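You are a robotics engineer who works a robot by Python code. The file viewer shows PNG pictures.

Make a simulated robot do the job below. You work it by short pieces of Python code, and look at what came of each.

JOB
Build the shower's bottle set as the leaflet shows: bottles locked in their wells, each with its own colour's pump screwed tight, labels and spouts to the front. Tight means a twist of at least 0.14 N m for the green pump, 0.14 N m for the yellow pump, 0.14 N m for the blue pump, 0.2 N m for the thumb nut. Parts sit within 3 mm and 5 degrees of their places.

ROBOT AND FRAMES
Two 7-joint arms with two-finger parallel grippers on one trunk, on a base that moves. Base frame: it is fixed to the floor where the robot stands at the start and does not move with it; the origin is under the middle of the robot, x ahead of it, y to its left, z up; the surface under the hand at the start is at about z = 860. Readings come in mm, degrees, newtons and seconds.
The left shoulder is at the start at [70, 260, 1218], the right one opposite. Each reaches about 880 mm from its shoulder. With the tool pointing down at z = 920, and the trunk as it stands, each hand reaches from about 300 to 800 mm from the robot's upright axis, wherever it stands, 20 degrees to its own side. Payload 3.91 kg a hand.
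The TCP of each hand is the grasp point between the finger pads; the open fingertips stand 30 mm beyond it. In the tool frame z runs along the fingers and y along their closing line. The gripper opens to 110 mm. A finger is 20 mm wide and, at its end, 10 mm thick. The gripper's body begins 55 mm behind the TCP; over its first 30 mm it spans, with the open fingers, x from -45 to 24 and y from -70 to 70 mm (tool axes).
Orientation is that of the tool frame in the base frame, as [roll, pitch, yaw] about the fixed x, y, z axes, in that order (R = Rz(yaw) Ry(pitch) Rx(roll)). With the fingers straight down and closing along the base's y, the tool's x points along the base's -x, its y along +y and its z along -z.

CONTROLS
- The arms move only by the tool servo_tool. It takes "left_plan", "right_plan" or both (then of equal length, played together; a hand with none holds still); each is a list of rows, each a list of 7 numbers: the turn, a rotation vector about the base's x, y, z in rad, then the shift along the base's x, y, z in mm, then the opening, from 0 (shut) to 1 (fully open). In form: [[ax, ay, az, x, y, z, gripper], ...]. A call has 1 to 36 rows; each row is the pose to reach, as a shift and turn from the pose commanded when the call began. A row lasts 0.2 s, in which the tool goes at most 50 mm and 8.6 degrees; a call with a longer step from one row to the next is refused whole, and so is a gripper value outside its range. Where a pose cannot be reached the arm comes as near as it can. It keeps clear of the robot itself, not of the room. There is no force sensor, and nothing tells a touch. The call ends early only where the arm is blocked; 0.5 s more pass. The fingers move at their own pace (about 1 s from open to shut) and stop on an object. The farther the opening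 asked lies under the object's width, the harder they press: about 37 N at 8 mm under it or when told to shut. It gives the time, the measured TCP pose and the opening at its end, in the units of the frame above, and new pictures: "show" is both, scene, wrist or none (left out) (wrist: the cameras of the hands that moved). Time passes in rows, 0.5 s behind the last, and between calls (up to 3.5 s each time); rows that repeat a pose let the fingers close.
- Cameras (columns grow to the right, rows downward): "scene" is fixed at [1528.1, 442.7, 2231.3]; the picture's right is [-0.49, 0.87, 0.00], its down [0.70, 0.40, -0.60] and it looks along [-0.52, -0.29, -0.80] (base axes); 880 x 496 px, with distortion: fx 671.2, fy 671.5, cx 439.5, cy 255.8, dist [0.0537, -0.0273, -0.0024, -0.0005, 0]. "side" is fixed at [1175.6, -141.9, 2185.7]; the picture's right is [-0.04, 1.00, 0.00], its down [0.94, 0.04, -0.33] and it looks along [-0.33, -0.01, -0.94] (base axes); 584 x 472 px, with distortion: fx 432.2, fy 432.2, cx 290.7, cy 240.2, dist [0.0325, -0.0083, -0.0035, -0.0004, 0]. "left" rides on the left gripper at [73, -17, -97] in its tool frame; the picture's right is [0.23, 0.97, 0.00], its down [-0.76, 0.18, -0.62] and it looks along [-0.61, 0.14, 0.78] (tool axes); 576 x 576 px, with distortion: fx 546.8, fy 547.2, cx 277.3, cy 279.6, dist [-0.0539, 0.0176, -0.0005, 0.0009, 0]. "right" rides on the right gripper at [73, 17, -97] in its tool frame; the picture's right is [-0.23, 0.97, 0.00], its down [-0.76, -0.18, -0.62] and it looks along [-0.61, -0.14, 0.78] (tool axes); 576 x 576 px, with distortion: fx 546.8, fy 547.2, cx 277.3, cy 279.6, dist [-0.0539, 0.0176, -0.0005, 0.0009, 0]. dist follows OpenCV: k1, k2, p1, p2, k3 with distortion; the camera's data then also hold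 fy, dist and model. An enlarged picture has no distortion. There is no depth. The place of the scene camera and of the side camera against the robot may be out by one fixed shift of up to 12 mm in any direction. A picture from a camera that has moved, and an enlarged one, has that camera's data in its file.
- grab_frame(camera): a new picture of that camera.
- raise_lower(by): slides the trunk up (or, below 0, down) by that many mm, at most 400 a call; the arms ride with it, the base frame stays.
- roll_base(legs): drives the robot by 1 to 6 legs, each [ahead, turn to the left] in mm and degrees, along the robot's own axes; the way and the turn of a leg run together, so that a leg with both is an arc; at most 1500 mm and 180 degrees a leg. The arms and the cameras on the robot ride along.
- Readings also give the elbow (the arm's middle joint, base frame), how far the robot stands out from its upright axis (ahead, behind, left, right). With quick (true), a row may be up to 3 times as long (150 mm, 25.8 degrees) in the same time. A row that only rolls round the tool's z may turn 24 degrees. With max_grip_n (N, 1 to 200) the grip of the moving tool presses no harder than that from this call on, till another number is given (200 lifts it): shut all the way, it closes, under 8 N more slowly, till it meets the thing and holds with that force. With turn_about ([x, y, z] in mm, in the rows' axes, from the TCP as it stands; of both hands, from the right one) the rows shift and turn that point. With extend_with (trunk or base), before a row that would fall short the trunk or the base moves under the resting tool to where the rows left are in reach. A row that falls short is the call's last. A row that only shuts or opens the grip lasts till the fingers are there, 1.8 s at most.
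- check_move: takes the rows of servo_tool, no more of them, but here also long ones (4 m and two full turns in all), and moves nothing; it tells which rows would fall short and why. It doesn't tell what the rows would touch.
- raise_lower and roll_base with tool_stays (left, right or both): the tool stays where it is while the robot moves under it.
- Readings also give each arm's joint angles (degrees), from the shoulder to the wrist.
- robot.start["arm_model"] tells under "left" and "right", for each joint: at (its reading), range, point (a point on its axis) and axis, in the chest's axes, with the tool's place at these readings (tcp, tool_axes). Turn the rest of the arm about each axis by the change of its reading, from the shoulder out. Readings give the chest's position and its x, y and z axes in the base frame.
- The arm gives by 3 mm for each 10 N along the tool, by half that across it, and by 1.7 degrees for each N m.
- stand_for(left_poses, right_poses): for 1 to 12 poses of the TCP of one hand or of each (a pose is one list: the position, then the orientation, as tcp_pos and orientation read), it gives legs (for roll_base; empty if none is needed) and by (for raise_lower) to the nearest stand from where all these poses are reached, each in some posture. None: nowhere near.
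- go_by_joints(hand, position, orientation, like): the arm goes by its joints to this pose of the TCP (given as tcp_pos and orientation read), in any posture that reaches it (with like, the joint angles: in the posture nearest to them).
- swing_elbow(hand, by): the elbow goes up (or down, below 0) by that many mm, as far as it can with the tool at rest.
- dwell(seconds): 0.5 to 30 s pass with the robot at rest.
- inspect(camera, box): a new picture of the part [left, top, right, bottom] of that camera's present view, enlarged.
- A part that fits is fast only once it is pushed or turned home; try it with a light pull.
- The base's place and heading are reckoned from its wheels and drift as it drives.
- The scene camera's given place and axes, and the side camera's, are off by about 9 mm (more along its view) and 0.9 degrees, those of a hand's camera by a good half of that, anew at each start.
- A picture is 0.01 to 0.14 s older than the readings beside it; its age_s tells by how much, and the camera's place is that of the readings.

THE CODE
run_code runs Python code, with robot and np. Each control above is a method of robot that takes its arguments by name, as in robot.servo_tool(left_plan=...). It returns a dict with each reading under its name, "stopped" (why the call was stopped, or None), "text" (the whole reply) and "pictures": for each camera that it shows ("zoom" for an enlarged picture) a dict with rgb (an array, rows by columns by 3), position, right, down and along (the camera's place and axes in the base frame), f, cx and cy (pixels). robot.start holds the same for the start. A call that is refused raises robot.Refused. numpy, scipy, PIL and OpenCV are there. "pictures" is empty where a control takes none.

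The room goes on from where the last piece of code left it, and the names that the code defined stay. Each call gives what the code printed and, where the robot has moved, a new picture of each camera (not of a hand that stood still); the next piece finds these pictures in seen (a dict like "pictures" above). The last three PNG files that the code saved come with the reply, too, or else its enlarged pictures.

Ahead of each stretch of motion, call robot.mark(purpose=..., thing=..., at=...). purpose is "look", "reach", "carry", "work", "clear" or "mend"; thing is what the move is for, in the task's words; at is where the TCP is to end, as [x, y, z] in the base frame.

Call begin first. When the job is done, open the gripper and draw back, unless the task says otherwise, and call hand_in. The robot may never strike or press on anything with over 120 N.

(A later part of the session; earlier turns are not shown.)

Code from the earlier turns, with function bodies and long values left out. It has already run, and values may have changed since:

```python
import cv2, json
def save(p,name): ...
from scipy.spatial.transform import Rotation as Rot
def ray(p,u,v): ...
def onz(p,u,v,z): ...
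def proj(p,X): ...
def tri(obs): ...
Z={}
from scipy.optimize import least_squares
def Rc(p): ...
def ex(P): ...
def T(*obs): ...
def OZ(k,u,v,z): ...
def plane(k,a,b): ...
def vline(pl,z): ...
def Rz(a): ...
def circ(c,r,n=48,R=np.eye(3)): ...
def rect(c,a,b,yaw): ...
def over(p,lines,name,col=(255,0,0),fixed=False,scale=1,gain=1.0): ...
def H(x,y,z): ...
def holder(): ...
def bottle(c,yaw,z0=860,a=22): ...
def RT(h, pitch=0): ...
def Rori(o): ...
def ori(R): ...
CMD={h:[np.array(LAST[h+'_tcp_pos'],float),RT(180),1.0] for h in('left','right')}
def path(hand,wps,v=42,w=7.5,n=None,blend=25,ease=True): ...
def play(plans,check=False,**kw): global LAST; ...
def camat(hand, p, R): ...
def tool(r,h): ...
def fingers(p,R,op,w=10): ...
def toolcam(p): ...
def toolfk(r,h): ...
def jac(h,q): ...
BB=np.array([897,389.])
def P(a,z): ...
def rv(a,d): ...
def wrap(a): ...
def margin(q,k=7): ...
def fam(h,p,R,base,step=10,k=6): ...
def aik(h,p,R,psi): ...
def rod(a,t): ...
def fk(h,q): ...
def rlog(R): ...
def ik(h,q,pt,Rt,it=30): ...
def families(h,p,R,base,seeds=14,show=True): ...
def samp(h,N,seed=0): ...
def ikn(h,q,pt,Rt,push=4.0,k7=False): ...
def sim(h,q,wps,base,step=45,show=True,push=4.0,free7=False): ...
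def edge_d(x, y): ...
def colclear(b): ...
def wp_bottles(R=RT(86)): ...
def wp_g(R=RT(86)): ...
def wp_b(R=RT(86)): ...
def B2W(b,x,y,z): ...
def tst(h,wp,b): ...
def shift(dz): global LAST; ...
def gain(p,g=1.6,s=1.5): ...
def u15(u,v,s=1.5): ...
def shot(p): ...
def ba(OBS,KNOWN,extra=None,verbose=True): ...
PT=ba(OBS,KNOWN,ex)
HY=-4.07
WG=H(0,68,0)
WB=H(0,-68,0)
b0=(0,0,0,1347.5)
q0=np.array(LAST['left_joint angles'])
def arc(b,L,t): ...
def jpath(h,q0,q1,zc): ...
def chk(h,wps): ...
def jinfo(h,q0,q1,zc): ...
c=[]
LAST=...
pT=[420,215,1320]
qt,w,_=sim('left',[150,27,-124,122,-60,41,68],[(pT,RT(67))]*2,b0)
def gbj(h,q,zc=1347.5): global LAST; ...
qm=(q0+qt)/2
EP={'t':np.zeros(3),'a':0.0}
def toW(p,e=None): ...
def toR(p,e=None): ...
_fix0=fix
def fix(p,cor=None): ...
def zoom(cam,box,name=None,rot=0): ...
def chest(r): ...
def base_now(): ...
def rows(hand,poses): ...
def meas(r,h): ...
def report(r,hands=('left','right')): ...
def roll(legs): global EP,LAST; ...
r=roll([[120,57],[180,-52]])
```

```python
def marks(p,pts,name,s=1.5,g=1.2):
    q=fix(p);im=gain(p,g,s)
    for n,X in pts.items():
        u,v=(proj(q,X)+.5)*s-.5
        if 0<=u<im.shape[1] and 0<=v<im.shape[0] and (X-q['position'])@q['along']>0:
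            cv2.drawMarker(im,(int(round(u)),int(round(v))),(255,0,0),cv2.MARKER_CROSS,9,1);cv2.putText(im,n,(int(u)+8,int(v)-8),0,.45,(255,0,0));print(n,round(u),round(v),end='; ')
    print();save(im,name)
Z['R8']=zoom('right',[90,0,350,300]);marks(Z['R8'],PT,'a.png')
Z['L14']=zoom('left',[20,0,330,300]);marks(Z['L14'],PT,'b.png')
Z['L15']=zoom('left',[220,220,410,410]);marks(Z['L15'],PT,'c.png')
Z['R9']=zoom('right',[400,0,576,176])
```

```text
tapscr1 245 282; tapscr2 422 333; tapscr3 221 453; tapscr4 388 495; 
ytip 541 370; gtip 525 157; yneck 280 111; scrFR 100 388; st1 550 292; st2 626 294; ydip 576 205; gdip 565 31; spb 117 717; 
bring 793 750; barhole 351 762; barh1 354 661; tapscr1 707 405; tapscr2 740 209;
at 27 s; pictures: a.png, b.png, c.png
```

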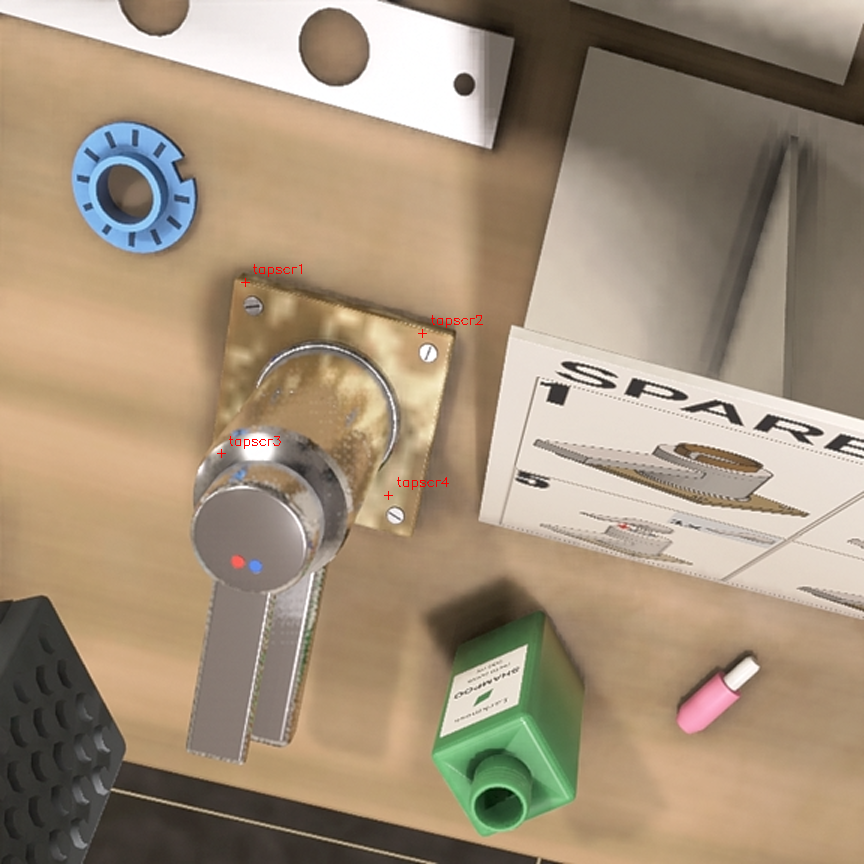

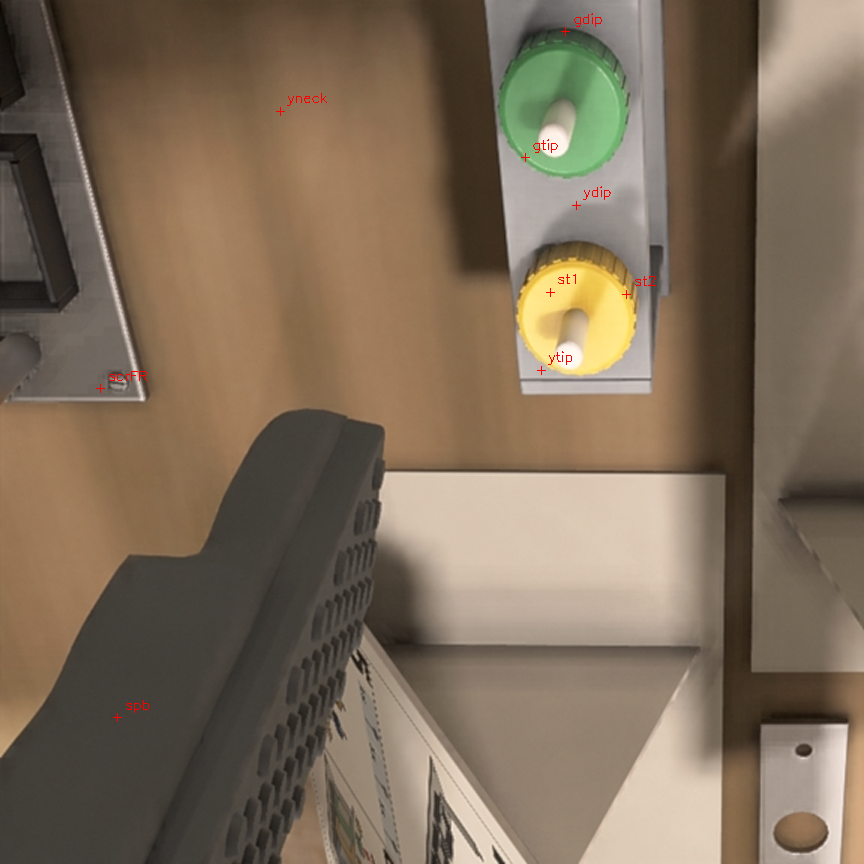

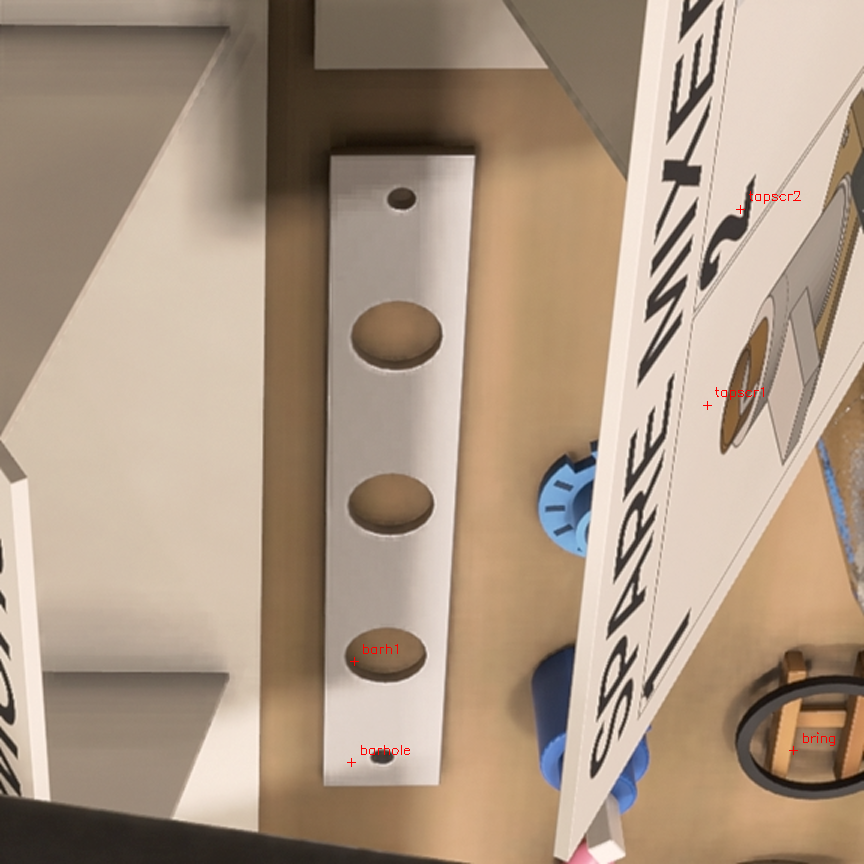

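```python
def relocate(obs,yaw=True,s=1.5,zs=False):
    """obs: (key,u,v,world point) in 1.5x pixels. Updates EP in place and shifts CMD with it."""
    old={h:(toR(CMD[h][0]),Rz(-EP['a'])@CMD[h][1]) for h in CMD};a0=EP['a'];t0=EP['t'].copy();c=chest(LAST)[0]*[1,1,0];cw=toW(c)
    def setx(x): EP['a']=a0+x[2];EP['t']=cw+[x[0],x[1],0]-Rz(EP['a'])@c
    def f(x):
        setx(x);r=[]
        for k,u,v,X in obs:
            o,d=ray(fix(Z[k]),*u15(u,v,s));w=X-o;r+=list(w-d*(w@d))
        return np.array(r+[x[2]/(1.0 if yaw else .02)*.5])
    sol=least_squares(f,[0,0,0]);res=f(sol.x)[:-1].reshape(-1,3)
    for h in CMD: CMD[h][0]=toW(old[h][0]);CMD[h][1]=Rz(EP['a'])@old[h][1]
    print('drift step',sol.x.round(2).tolist(),'total yaw',round(EP['a'],2),'res',np.linalg.norm(res,axis=1))
relocate([('R8',253,305,PT['tapscr1']),('R8',428,353,PT['tapscr2']),('R8',395,515,PT['tapscr4']),('L14',570,356,PT['ytip']),('L14',554,141,PT['gtip']),('L14',117,381,PT['scrFR']),('L15',382,757,PT['barhole']),('L15',386,655,PT['barh1'])])
def OZ15(k,u,v,z): return OZ(k,*u15(u,v),z)
print('bar holes',[OZ15('L15',*a,863) for a in[(402,199),(396.5,335),(391,504),(386,655),(382,757)]],OZ15('R8',464,84,863),OZ15('R8',334,47,863))
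print('bar corners',[OZ15('L15',*a,863) for a in[(331,155),(475,155),(439,785),(324,785)]],'leaf base',OZ15('L15',266,200,862),OZ15('L15',260,700,862))
print('green neck',T(('S5',398,146),('D5',104,211),('R8',*u15(499,806))))
over(Z['R8'],bottle([894.5,121.0],216,861,22.5),'a.png',scale=1.5)
over(Z['S5'],bottle([894.5,121.0],216,861,22.5),'b.png');over(Z['S6'],bottle(BB,342.3,861,22.5),'c.png')
```

```text
drift step [-8.51, -1.45, -0.24] total yaw -0.24 res [0.7 1.3 0.3 0.8 0.4 0.7 1.  1.2]
bar holes [array([656.8,  60.9, 863. ]), array([653.1,  11.5, 863. ]), array([648.4, -56.5, 863. ]), array([ 643.8, -124.3,  863. ]), array([ 640.1, -174.6,  863. ])] [656.8  61.5 863. ] [653.1  11.7 863. ]
bar corners [array([638. ,  77.6, 863. ]), array([677.5,  74.5, 863. ]), array([ 658.8, -190.7,  863. ]), array([ 619.6, -187.5,  863. ])] leaf base [618.9  62.8 862. ] [ 601.  -143.9  862. ]
green neck (array([895.2, 120.1, 984.9]), [1.0, 1.3, 0.6])
at 27 s; pictures: a.png, b.png, c.png
```

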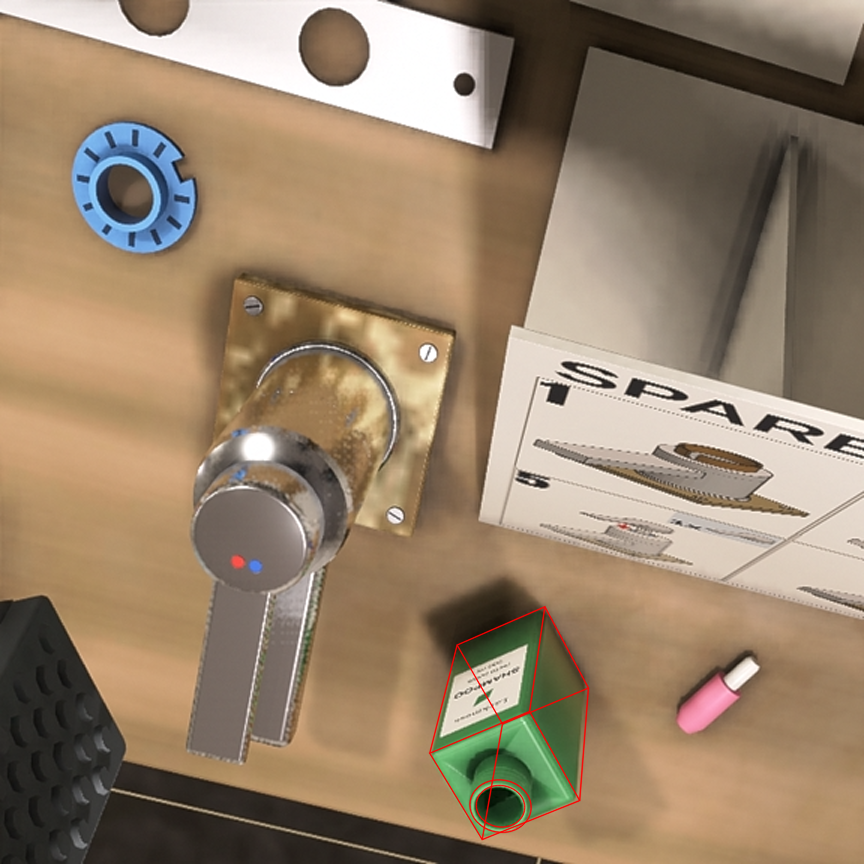

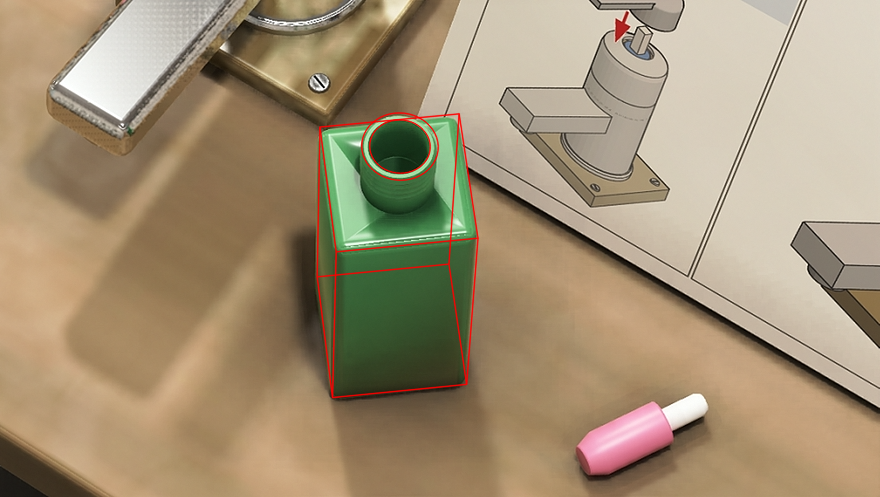

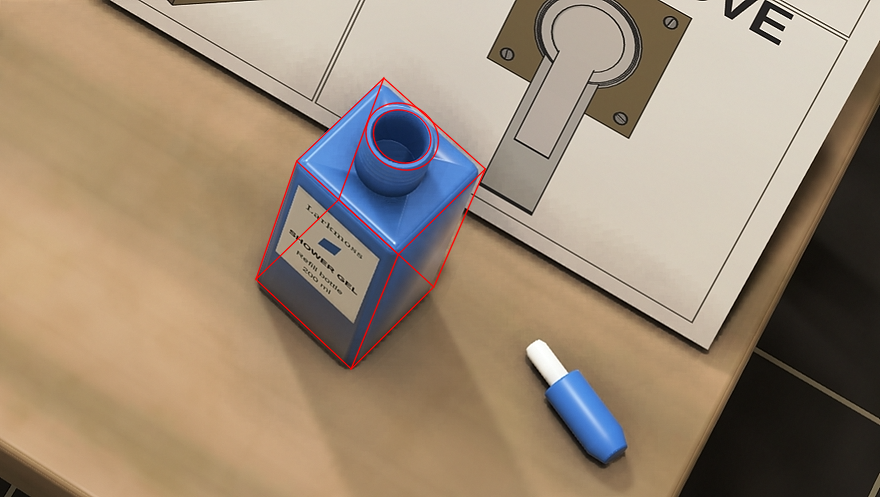

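```python
GB=np.array([895,120.4]);BB=np.array([897.5,388.4])
def both(wl,wr,**kw):
    n=max(len(path('left',wl,**kw)),len(path('right',wr,**kw)));return {'left':path('left',wl,n=n,**kw),'right':path('right',wr,n=n,**kw)}
def go(plans,**kw):
    r=robot.check_move(**{h+'_plan':rows(h,p) for h,p in plans.items()})
    if 'every row' not in r['text']: print('NOT RUN:',r['text']);return None
    return play(plans,**kw)
pp=both([([810,390,1230],RT(72.3),0.66),([890,388.4,1100],None,None),(P(BB,1035),None,None)],[([800,118,1250],RT(265),0.8),([888,120,1105],RT(300),0.66),(P(GB,1035),RT(306),None)],blend=40)
print(len(pp['left']))
robot.mark(purpose='reach',thing='green bottle (right hand) and blue bottle (left hand)',at=[895,120,963])
r=go(pp)
if r:
    Z['L16']=zoom('left',[100,0,450,350]);Z['R10']=zoom('right',[100,0,450,350])
    over(Z['L16'],bottle(BB,342.3,861,22.5),'a.png',scale=1.5);over(Z['R10'],bottle(GB,216,861,22.5),'b.png',scale=1.5)
```

```text
17
left t 31.5 tcp [ 896.6  388.3 1035.6] err [-0.9 -0.1  0.6] fk err [ 0.5 -0.3  0. ] rot err [0.03, 0.1, 0.26] hd 72.6 open 72.7 
   q [96.1, 4.8, -127.8, 50.6, -63.2, 27.7, 27.5] elbow [678.9, 459.2, 1370.5] chest [259.0, 149.1, 1350.3]
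right t 31.5 tcp [ 895.4  119.6 1035.7] err [ 0.4 -0.8  0.7] fk err [ 0.5 -1.   0.7] rot err [-0.0, 0.0, 0.36] hd -53.6 open 74.2 
   q [97.7, -2.7, -128.1, 56.0, -60.6, 27.1, 32.4] elbow [724.6, -21.2, 1382.8] chest [259.0, 149.1, 1350.3]
at 31 s; pictures: scene, right, left, side, a.png, b.png
```

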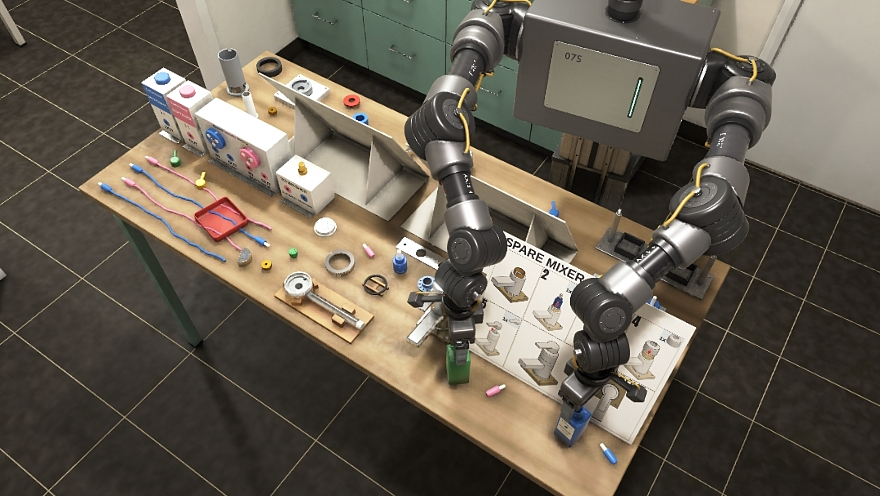

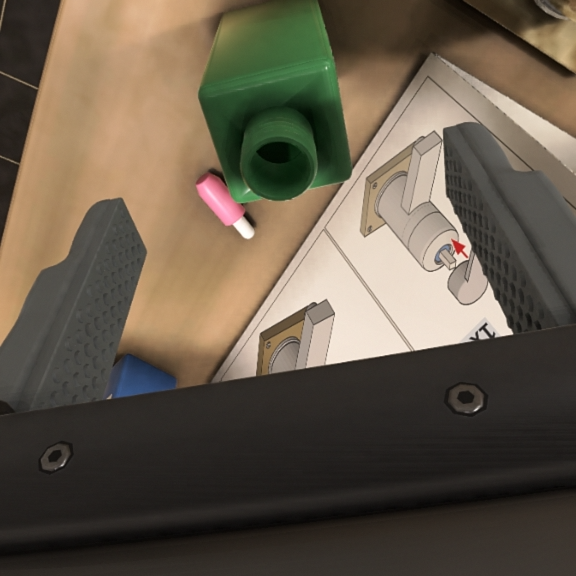

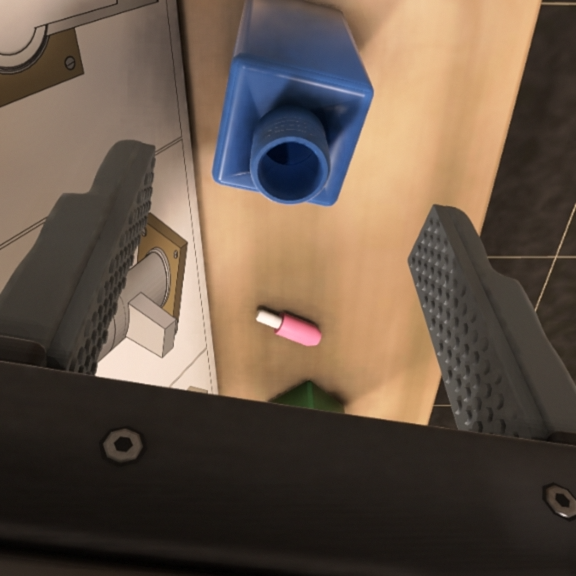

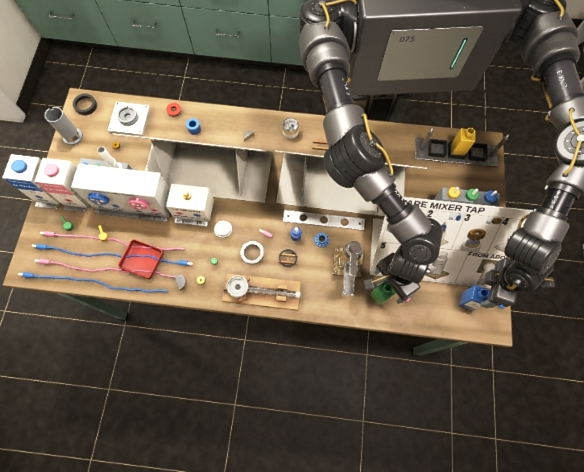

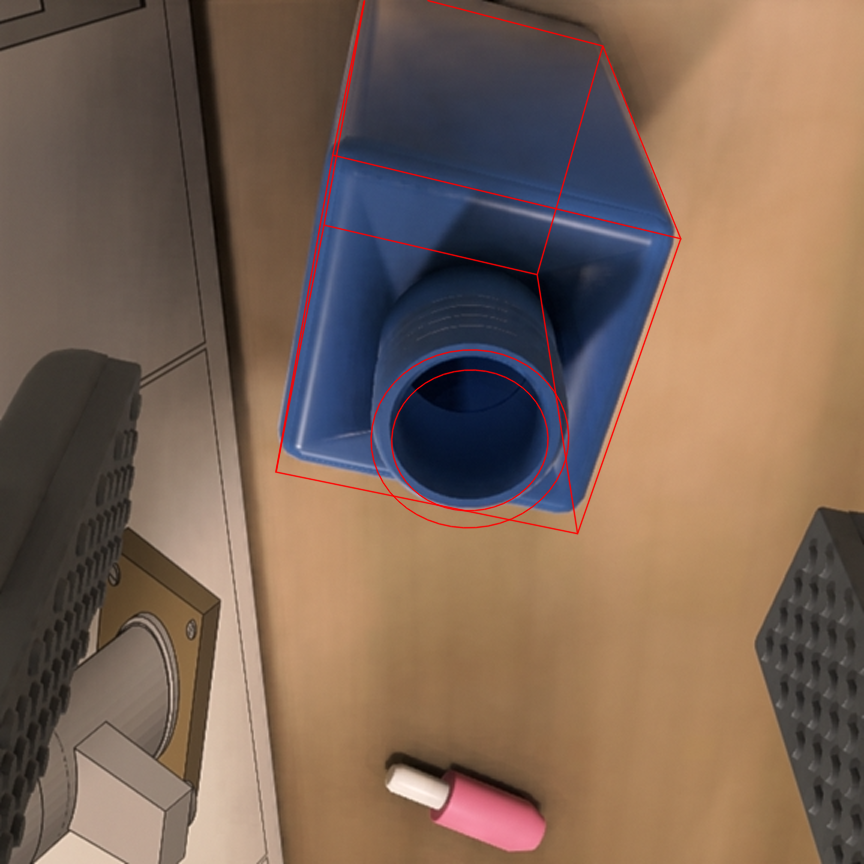

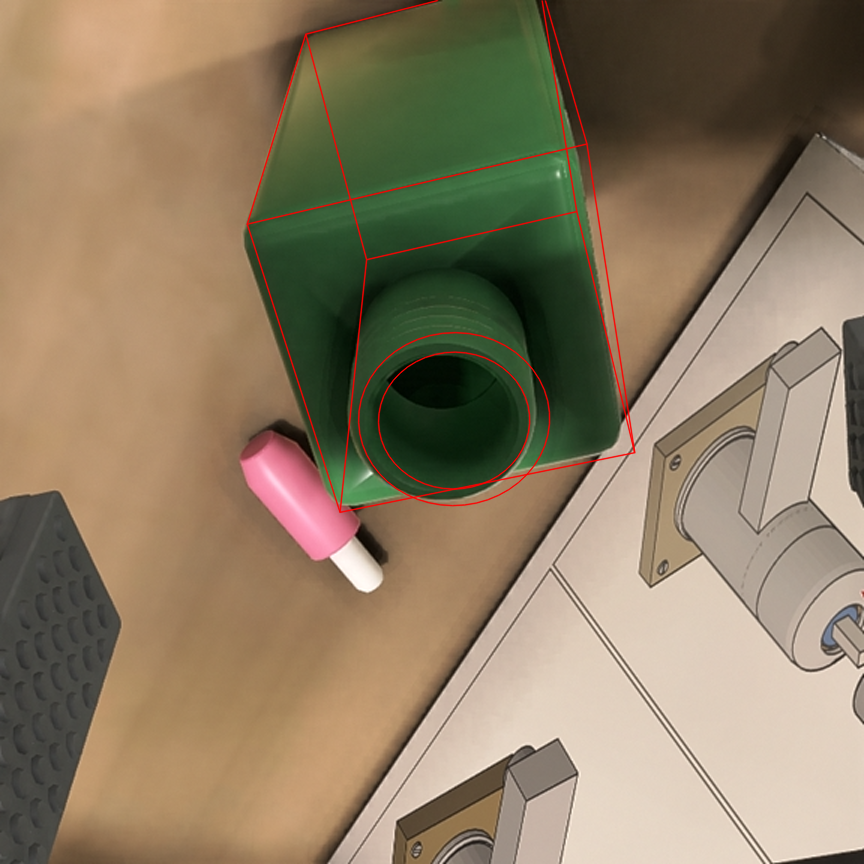

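```python
def intool(k,X):
    p,R=toolcam(Z[k]);e=Z[k].get('ep',{'a':0,'t':np.zeros(3)});p=toW(p,e);R=Rz(e['a'])@R;return R.T@(X-p)
def target(k,u,v,z,s=1.5):
    """world xy for CMD so that the seen point is on the tool axis (free of reading noise)"""
    X=OZ(k,*u15(u,v,s),z);t=intool(k,X);h=Z[k]['cam'];return CMD[h][0]+CMD[h][1]@t,X
tb,X=target('L16',470,428,985.5);print(tb,X);tg,X=target('R10',443,421,985.5);print(tg,X)
pp=both([(P(tb,963),None,0.62)],[(P(tg,963),None,0.62)],v=30)
for h in pp: pp[h].append((pp[h][-1][0],pp[h][-1][1],0.0))
r=go(pp,max_grip_n=25)
Z['L17']=zoom('left',[0,0,576,576]);Z['R11']=zoom('right',[0,0,576,576])
over(Z['L17'],bottle(toW(toolcam(Z['L17'])[0]),342.3,861,22.5),'a.png',scale=1.5,gain=1.3);over(Z['R11'],bottle(toW(toolcam(Z['R11'])[0]),216,861,22.5),'b.png',scale=1.5,gain=1.3)
```

```text
[897.7 389.1 986.1] [897.7 390.1 985.5]
[895.3 122.5 986.1] [896.2 121.  985.5]
left t 34.2 tcp [898.1 389.2 962.9] err [ 0.4  0.1 -0.1] fk err [-0.3  0.4  0.1] rot err [-0.07, 0.13, 0.26] hd 72.6 open 45.7 
   q [87.4, 2.3, -128.2, 41.2, -60.6, 25.9, 23.9] elbow [677.3, 443.3, 1309.4] chest [258.7, 149.0, 1348.3]
right t 34.2 tcp [894.8 121.7 964.5] err [-0.5 -0.7  1.5] fk err [-0.7  0.2  1.3] rot err [-0.3, -0.1, 0.16] hd -53.8 open 46.0 
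   q [88.6, -5.5, -128.3, 46.3, -59.7, 24.0, 28.1] elbow [719.4, -9.2, 1320.2] chest [258.7, 149.0, 1348.3]
at 34 s; pictures: scene, right, left, side, a.png, b.png
```

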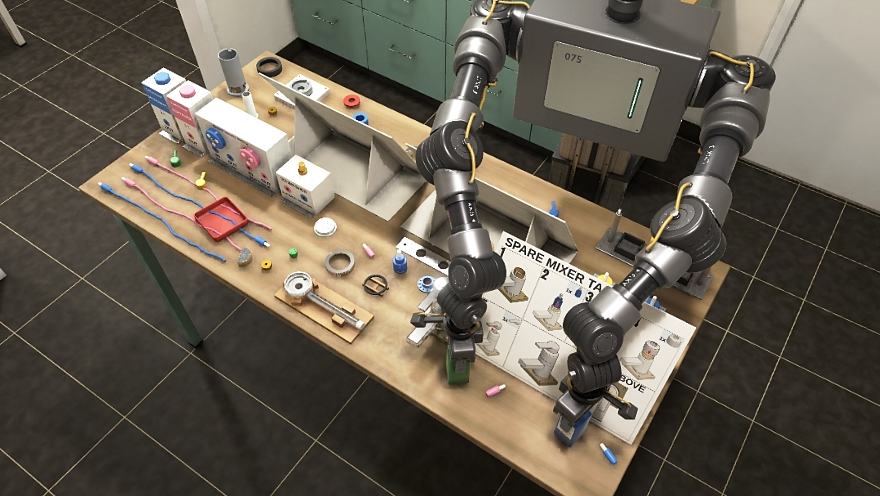

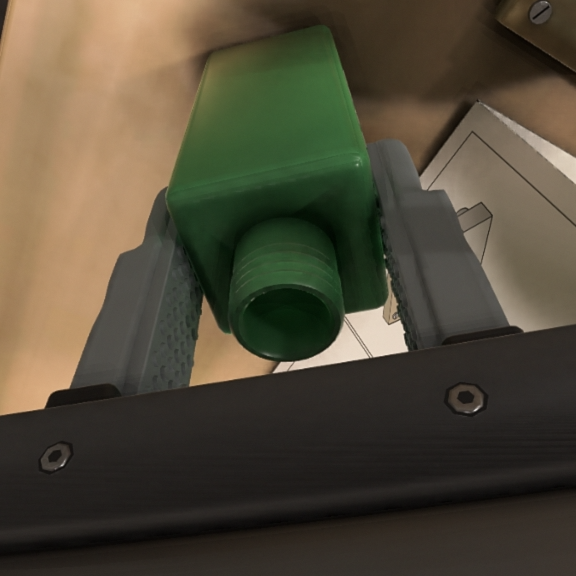

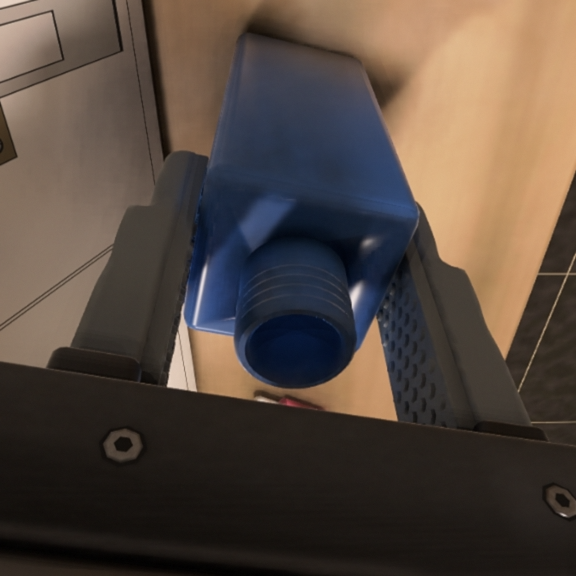

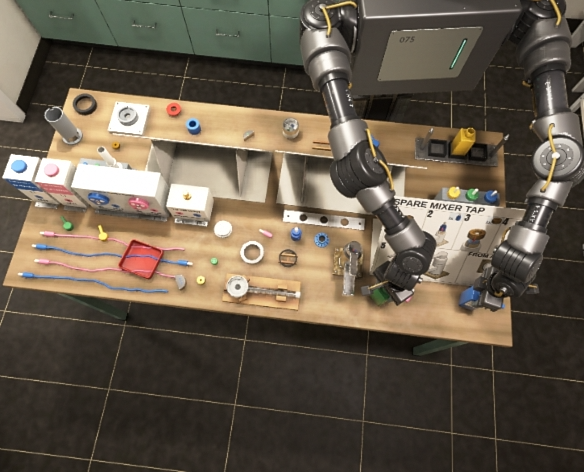

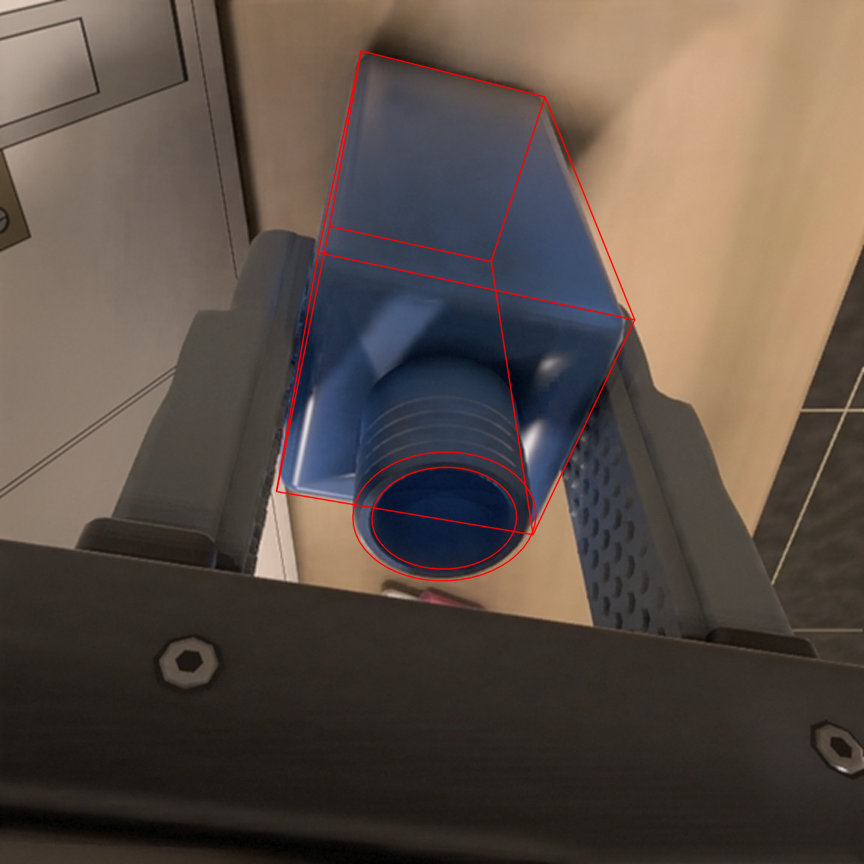

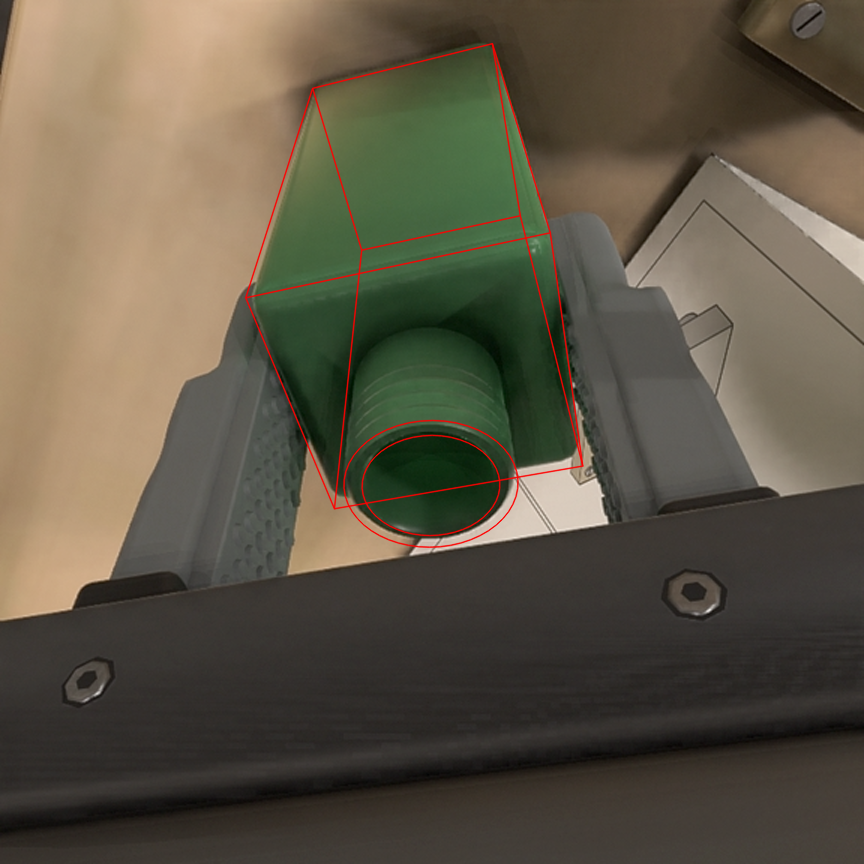

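```python
b=base_now();print(np.array(b))
cl=B2W(b,440,310,1258);cr=B2W(b,490,-120,1258)
wl=[(P(tb,1010),None,None),([875,395,1090],RT(50),None),([800,425,1195],RT(5),None),([735,460,1256],RT(-25),None),(cl,RT(-40),None)]
wr=[(P(tg,1020),None,None),([880,120,1100],RT(295),None),([810,100,1195],RT(260),None),(cr,RT(228.5),None)]
pp=both(wl,wr,blend=30);print(len(pp['left']),cl,cr)
# clearance of the bottles' bottom edge from the tap leaflet
def tapgap(p):
    x=(Rz(HY).T@(p-[677.5,105.7,0]))[0]-32;z=p[2]-103;a=np.array([0,1126.]);c=np.array([143,862.]);t=np.clip((np.array([x,z])-a)@(c-a)/((c-a)@(c-a)),0,1)
    return round(np.linalg.norm(np.array([x,z])-a-t*(c-a))) if x>0 else round(z-1126)
for h in pp: print([tapgap(p) for p,_,_ in pp[h]])
sim('left',LAST['left_joint angles'],[(w[0],w[1] if w[1] is not None else RT(72)) for w in wl],b);
print(arc(b,-225,38),[round(colclear(arc(b,-225*s,38*s))) for s in np.linspace(0,1,6)])
robot.mark(purpose='carry',thing='green and blue bottles to the holder',at=[float(WG[0]),float(WG[1]),968])
r=go(pp)
```

```text
[ 250.2  147.6    5.4 1348.3]
18 [ 659.   497.6 1258. ] [ 749.3   74.2 1258. ]
[27, 41, 49, 55, 59, 58, 55, 52, 49, 46, 43, 36, 29, 22, 23, 28, 29, 29]
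[42, 53, 66, 76, 83, 85, 83, 81, 78, 76, 73, 70, 67, 63, 59, 55, 52, 51]
[ 897.7  389.1 1010. ] 72 q [  93.    4. -126.   47.  -64.   25.   24.] elbow [ 673.  453. 1348.] err 0.0 margin 12
[ 875.  395. 1090.] 50 q [ 104.   10. -126.   65.  -65.   26.   10.] elbow [ 659.  490. 1423.] err 0.1 margin 19
[ 800.  425. 1195.] 5 q [ 122.   21. -128.   91.  -64.   29.  -23.] elbow [ 600.  554. 1525.] err 0.0 margin 19
[ 735.  460. 1256.] -25 q [ 135.   29. -129.  106.  -66.   33.  -50.] elbow [ 536.  600. 1575.] err 0.0 margin 18
[ 659.   497.6 1258. ] -40 q [ 142.   40. -130.  122.  -68.   30.  -62.] elbow [ 478.  657. 1575.] err 0.0 margin 16
(np.float64(49.0240359756294), np.float64(56.28301920944263), np.float64(43.40442900851387)) [43, 71, 98, 121, 142, 160]
left t 38.9 tcp [ 662.2  496.5 1258.2] err [ 3.1 -1.1  0.2] fk err [ 1.8 -0.4 -0.4] rot err [0.15, -0.13, 0.26] hd -39.7 open 45.7 
   q [140.2, 40.8, -127.5, 121.6, -70.0, 29.8, -61.5] elbow [487.9, 662.9, 1569.4] chest [259.9, 149.4, 1348.1]
right t 38.9 tcp [ 748.4   73.6 1259.5] err [-0.9 -0.6  1.5] fk err [-0.6  0.2  1.6] rot err [0.01, -0.14, 0.06] hd -131.4 open 46.0 
   q [127.1, 15.8, -110.9, 105.0, -71.0, 31.7, 134.8] elbow [662.8, -149.0, 1565.5] chest [259.9, 149.4, 1348.1]
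at 39 s; pictures: scene, right, left, side
```

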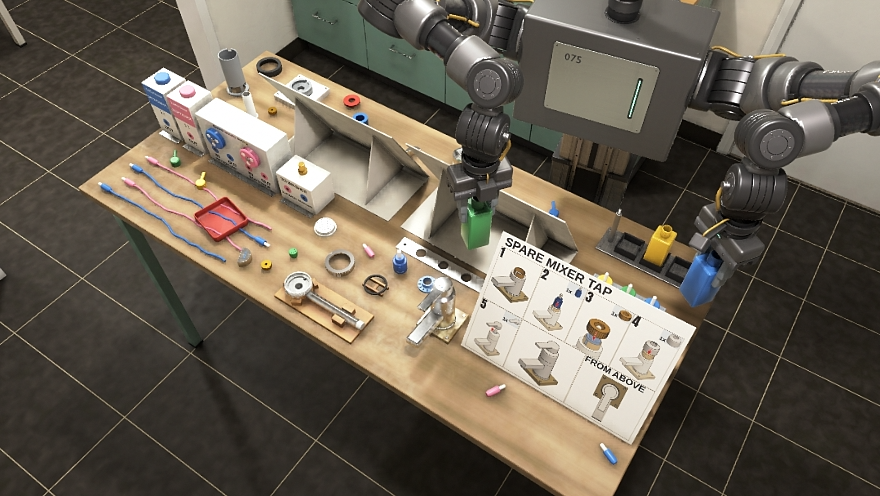

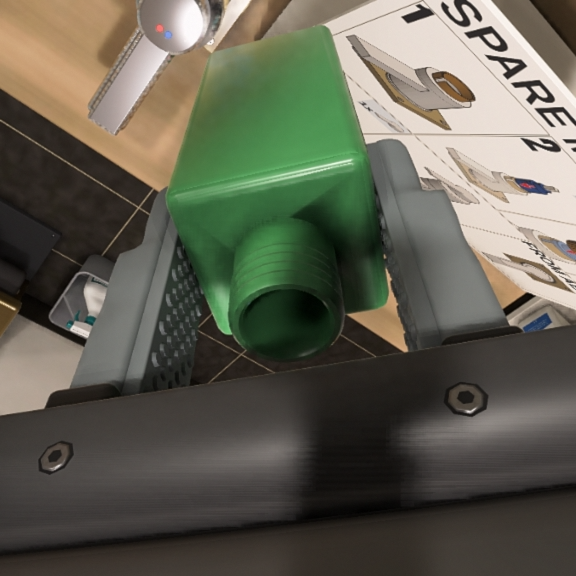

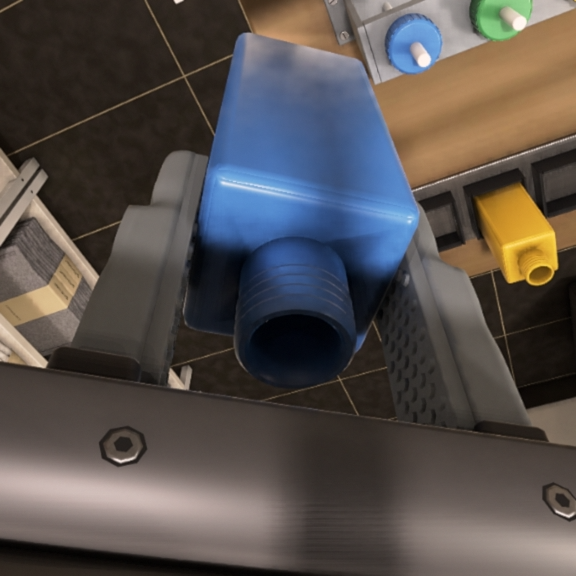

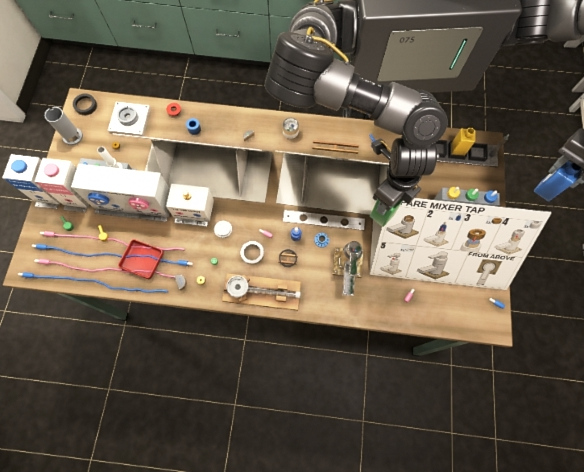

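```python
b=base_now();BAR=np.array([648.4,-56.6]);res=[]
for L in(200,240,280):
  for t in(30,34,38):
    e=arc(b,-L,t);R=RT(e[2]);b1=e+(1348,);b2=e+(1425,)
    ws=[tst('right',[(P(WG,1130),R),(P(WG,968),R)],b1),tst('left',[(P(WB,1130),R),(P(WB,968),R)],b1),tst('right',[(H(0,0,1002),R),(H(0,0,1060),R),([520,170,1180],R),(P(BAR,1180),R),(P(BAR,890),R)],b2),tst('right',[(H(0,0,1002),R),(H(0,0,1060),R),([520,170,1180],R),(P(BAR,1180),R),(P(BAR,890),R)],e+(1390,))]
    print(L,t,np.array(e),ws)
```

```text
200 30 [66.1 79.  35.4] [0, 19, 7, 7]
200 34 [69.2 72.8 39.4] [1, 16, 5, 3]
200 38 [72.6 66.8 43.4] [5, 13, 0, -42]
240 30 [29.  65.2 35.4] [-6, 18, 8, 8]
240 34 [32.7 57.8 39.4] [1, 15, 8, 5]
240 38 [36.8 50.6 43.4] [5, 12, 3, 0]
280 30 [-8.1 51.4 35.4] [-47, 17, 8, 8]
280 34 [-3.7 42.8 39.4] [-48, 14, 10, 7]
280 38 [ 1.1 34.4 43.4] [4, 10, 6, 3]
at 39 s; pictures: none, as the robot has not moved
```

```python
r=roll([[-255,37]])
for k in('yneck',): PT.pop(k,None)
Z['R12']=zoom('right',[0,0,576,576]);marks(Z['R12'],PT,'a.png')
Z['S13']=zoom('scene',[540,90,740,300]);over(Z['S13'],bottle(CMD['right'][0],CMD['right'][1][0,0]*0+np.degrees(np.arctan2(CMD['right'][1][1,0],CMD['right'][1][0,0])),CMD['right'][0][2]-103,22.5),'b.png',scale=1.5)
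```

```text
left t 41.6 tcp [ 124.4  568.  1259.1] err [1.  0.9 1.1] fk err [0.8 1.1 0.6] rot err [-0.01, -0.2, 0.14] hd -2.6 open 45.7 
   q [140.2, 41.0, -127.5, 121.6, -70.1, 29.9, -61.6] elbow [-106.7, 589.4, 1569.5] chest [19.2, 42.5, 1348.9]
right t 41.6 tcp [ 452.1  285.8 1261.4] err [0.8 1.2 3.4] fk err [-0.3 -0.3  3.8] rot err [-0.21, -0.09, 0.14] hd -94.1 open 46.0 
   q [127.1, 15.8, -110.9, 104.8, -71.1, 32.0, 134.5] elbow [522.0, 51.8, 1563.4] chest [19.2, 42.5, 1348.9]
base [  10.2   42.1   42.6 1348.9] [19.3, 39.4, 43.3]
ytip 140 223; gtip 189 324; btip 231 410; scrFL 564 303; scrNL 657 283; postL 648 380; st1 211 33; st2 164 46; st3 312 306; ydip 207 116; gdip 241 202; bdip 270 278; yneck2 637 194;
at 42 s; pictures: scene, right, left, side, a.png, b.png
```

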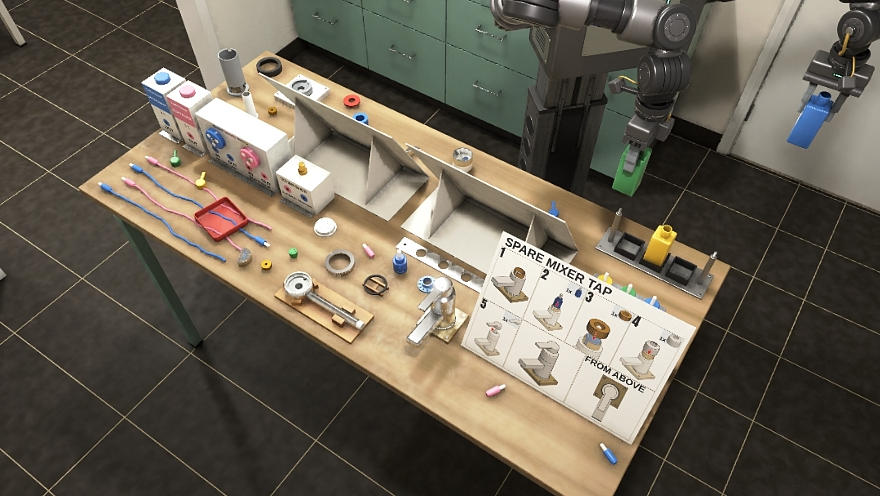

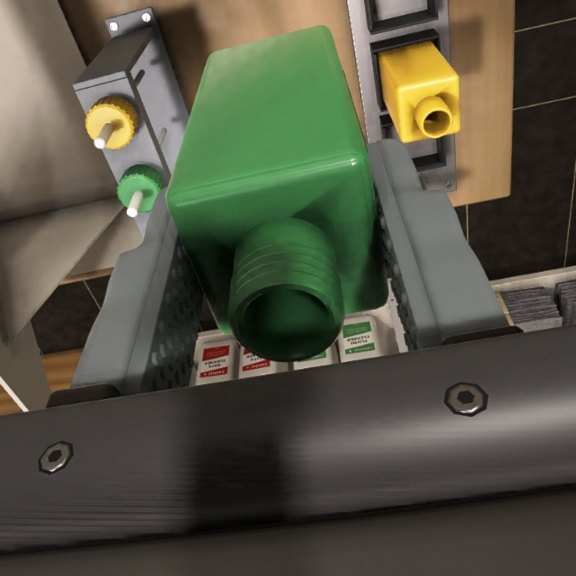

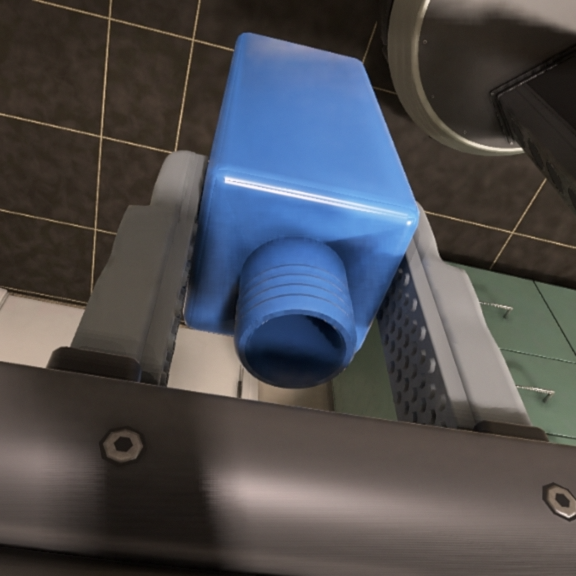

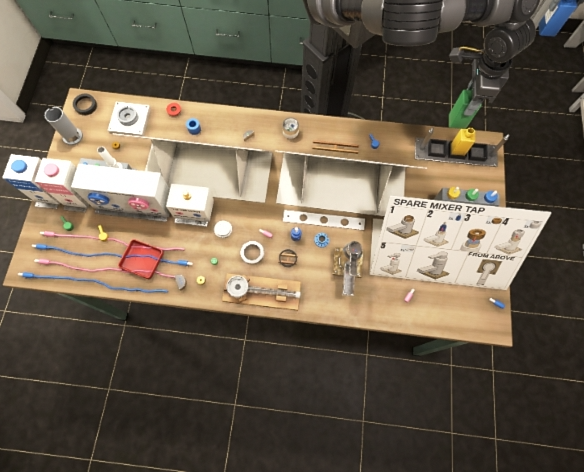

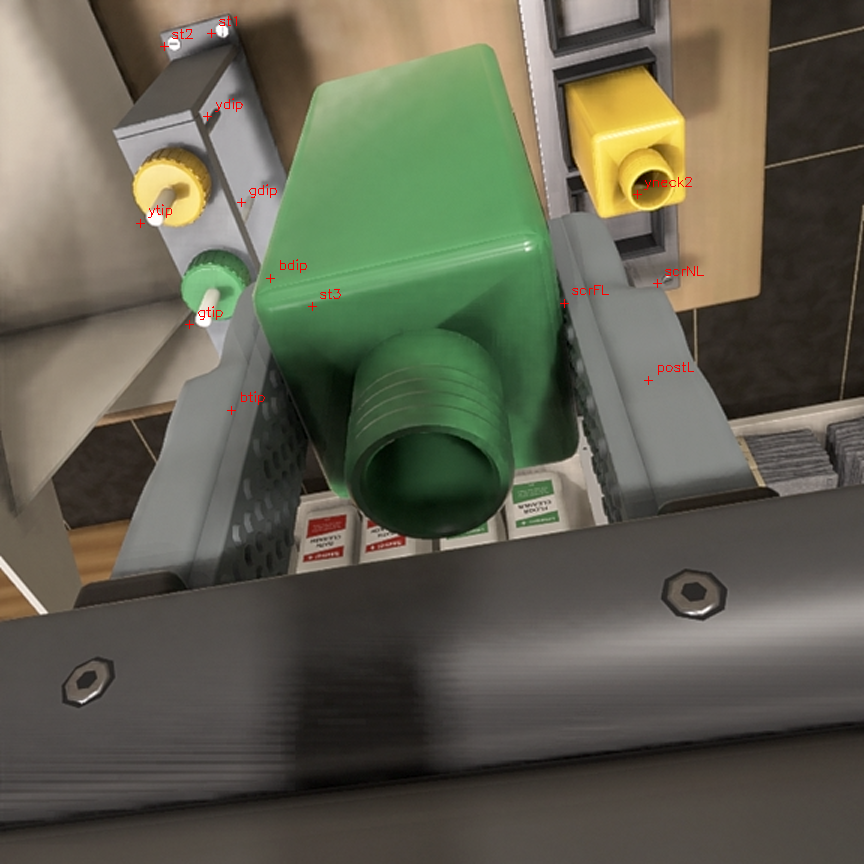

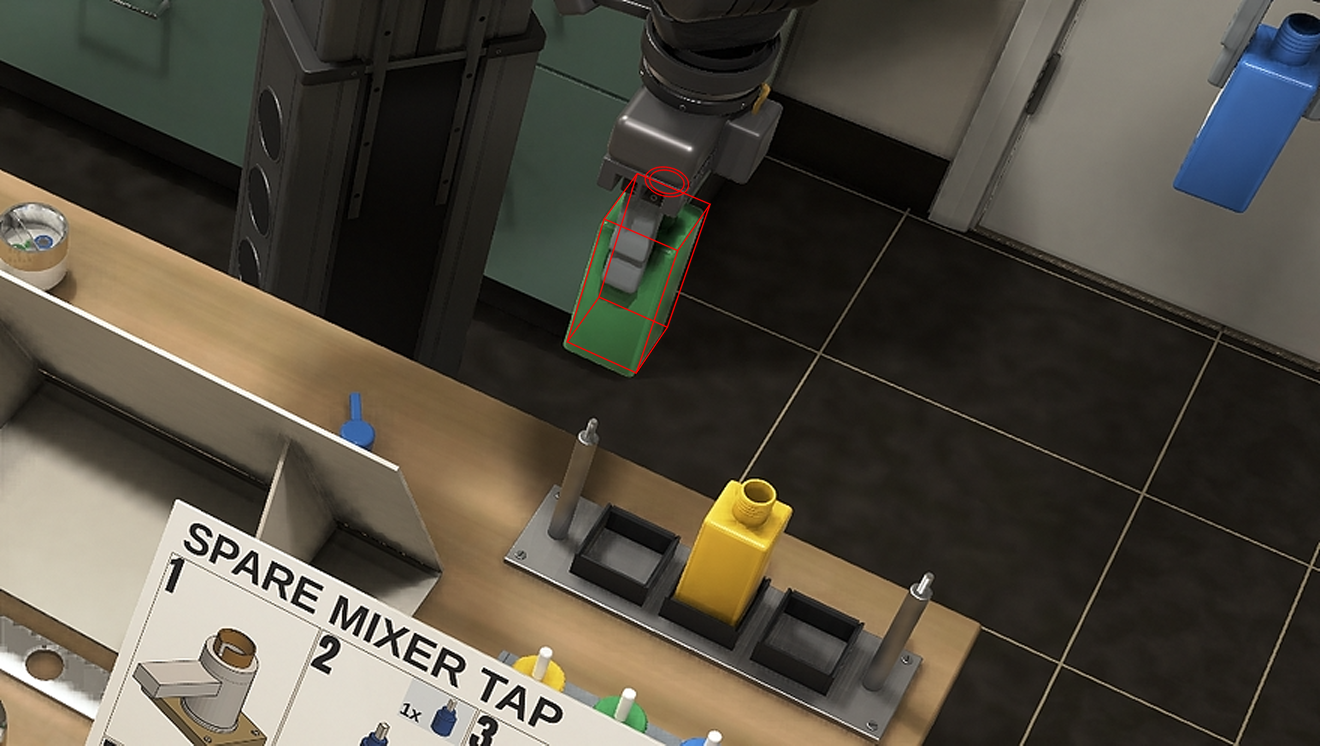

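```python
def best(h,k=None):
    ps=[meas(LAST,h)[0],toW(toolfk(LAST,h)[0])]
    if k: ps.append(toW(toolcam(Z[k])[0]))
    return np.mean(ps,0)
relocate([('R12',222,31,PT['st1']),('R12',174,44,PT['st2']),('R12',154,218,PT['ytip']),('R12',203,320,PT['gtip']),('R12',651,187,PT['yneck2']),('R12',667,280,PT['scrNL'])])
print(best('right','R12')-CMD['right'][0],best('left')-CMD['left'][0])
CMD['right'][0]=best('right','R12');CMD['left'][0]=best('left')
HR=270+HY
pr=path('right',[([405,420,1150],RT(HR),None),(P(WG,1100),None,None),(P(WG,1001),None,None)],v=40,blend=25)
print([(p-[0,0,103]).round().tolist() for p,_,_ in pr])
robot.mark(purpose='carry',thing='green bottle to the left well',at=[float(WG[0]),float(WG[1]),968])
r=go({'right':pr})
def look_holder(lines,box_s=[600,195,730,295],box_d=[420,105,520,185]):
    Z['Sx']=zoom('scene',box_s);Z['Dx']=zoom('side',box_d)
    over(Z['Sx'],lines,'a.png',gain=1.6,scale=1.5);over(Z['Dx'],lines,'b.png',gain=1.6,scale=2)
if r:
    look_holder(bottle(WG,HY,898,22.5));Z['R13']=zoom('right',[0,0,576,576]);over(Z['R13'],holder()+bottle(WG,HY,898,22.5),'c.png',gain=1.5,scale=1.5)
```

```text
drift step [5.6, 2.18, -0.24] total yaw -0.48 res [0.6 0.4 0.4 0.5 0.8 0.6]
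[0.6 0.3 2.9] [0.9 1.  0.9]
[[455.0, 294.0, 1150.0], [445.0, 319.0, 1130.0], [434.0, 347.0, 1107.0], [423.0, 374.0, 1085.0], [412.0, 401.0, 1063.0], [401.0, 427.0, 1039.0], [389.0, 449.0, 1012.0], [382.0, 461.0, 981.0], [381.0, 462.0, 944.0], [381.0, 462.0, 910.0], [381.0, 462.0, 898.0]]
right t 44.3 tcp [ 382.8  460.7 1000.3] err [ 1.7 -1.2 -0.7] fk err [ 1.8 -1.2  0.5] rot err [-0.19, 0.21, 0.09] hd -94.0 open 46.0 
   q [94.7, -17.3, -124.2, 60.0, -60.2, 21.1, 127.9] elbow [418.9, 239.7, 1359.9] chest [22.0, 42.7, 1348.8]
at 44 s; pictures: scene, right, side, a.png, b.png, c.png
```

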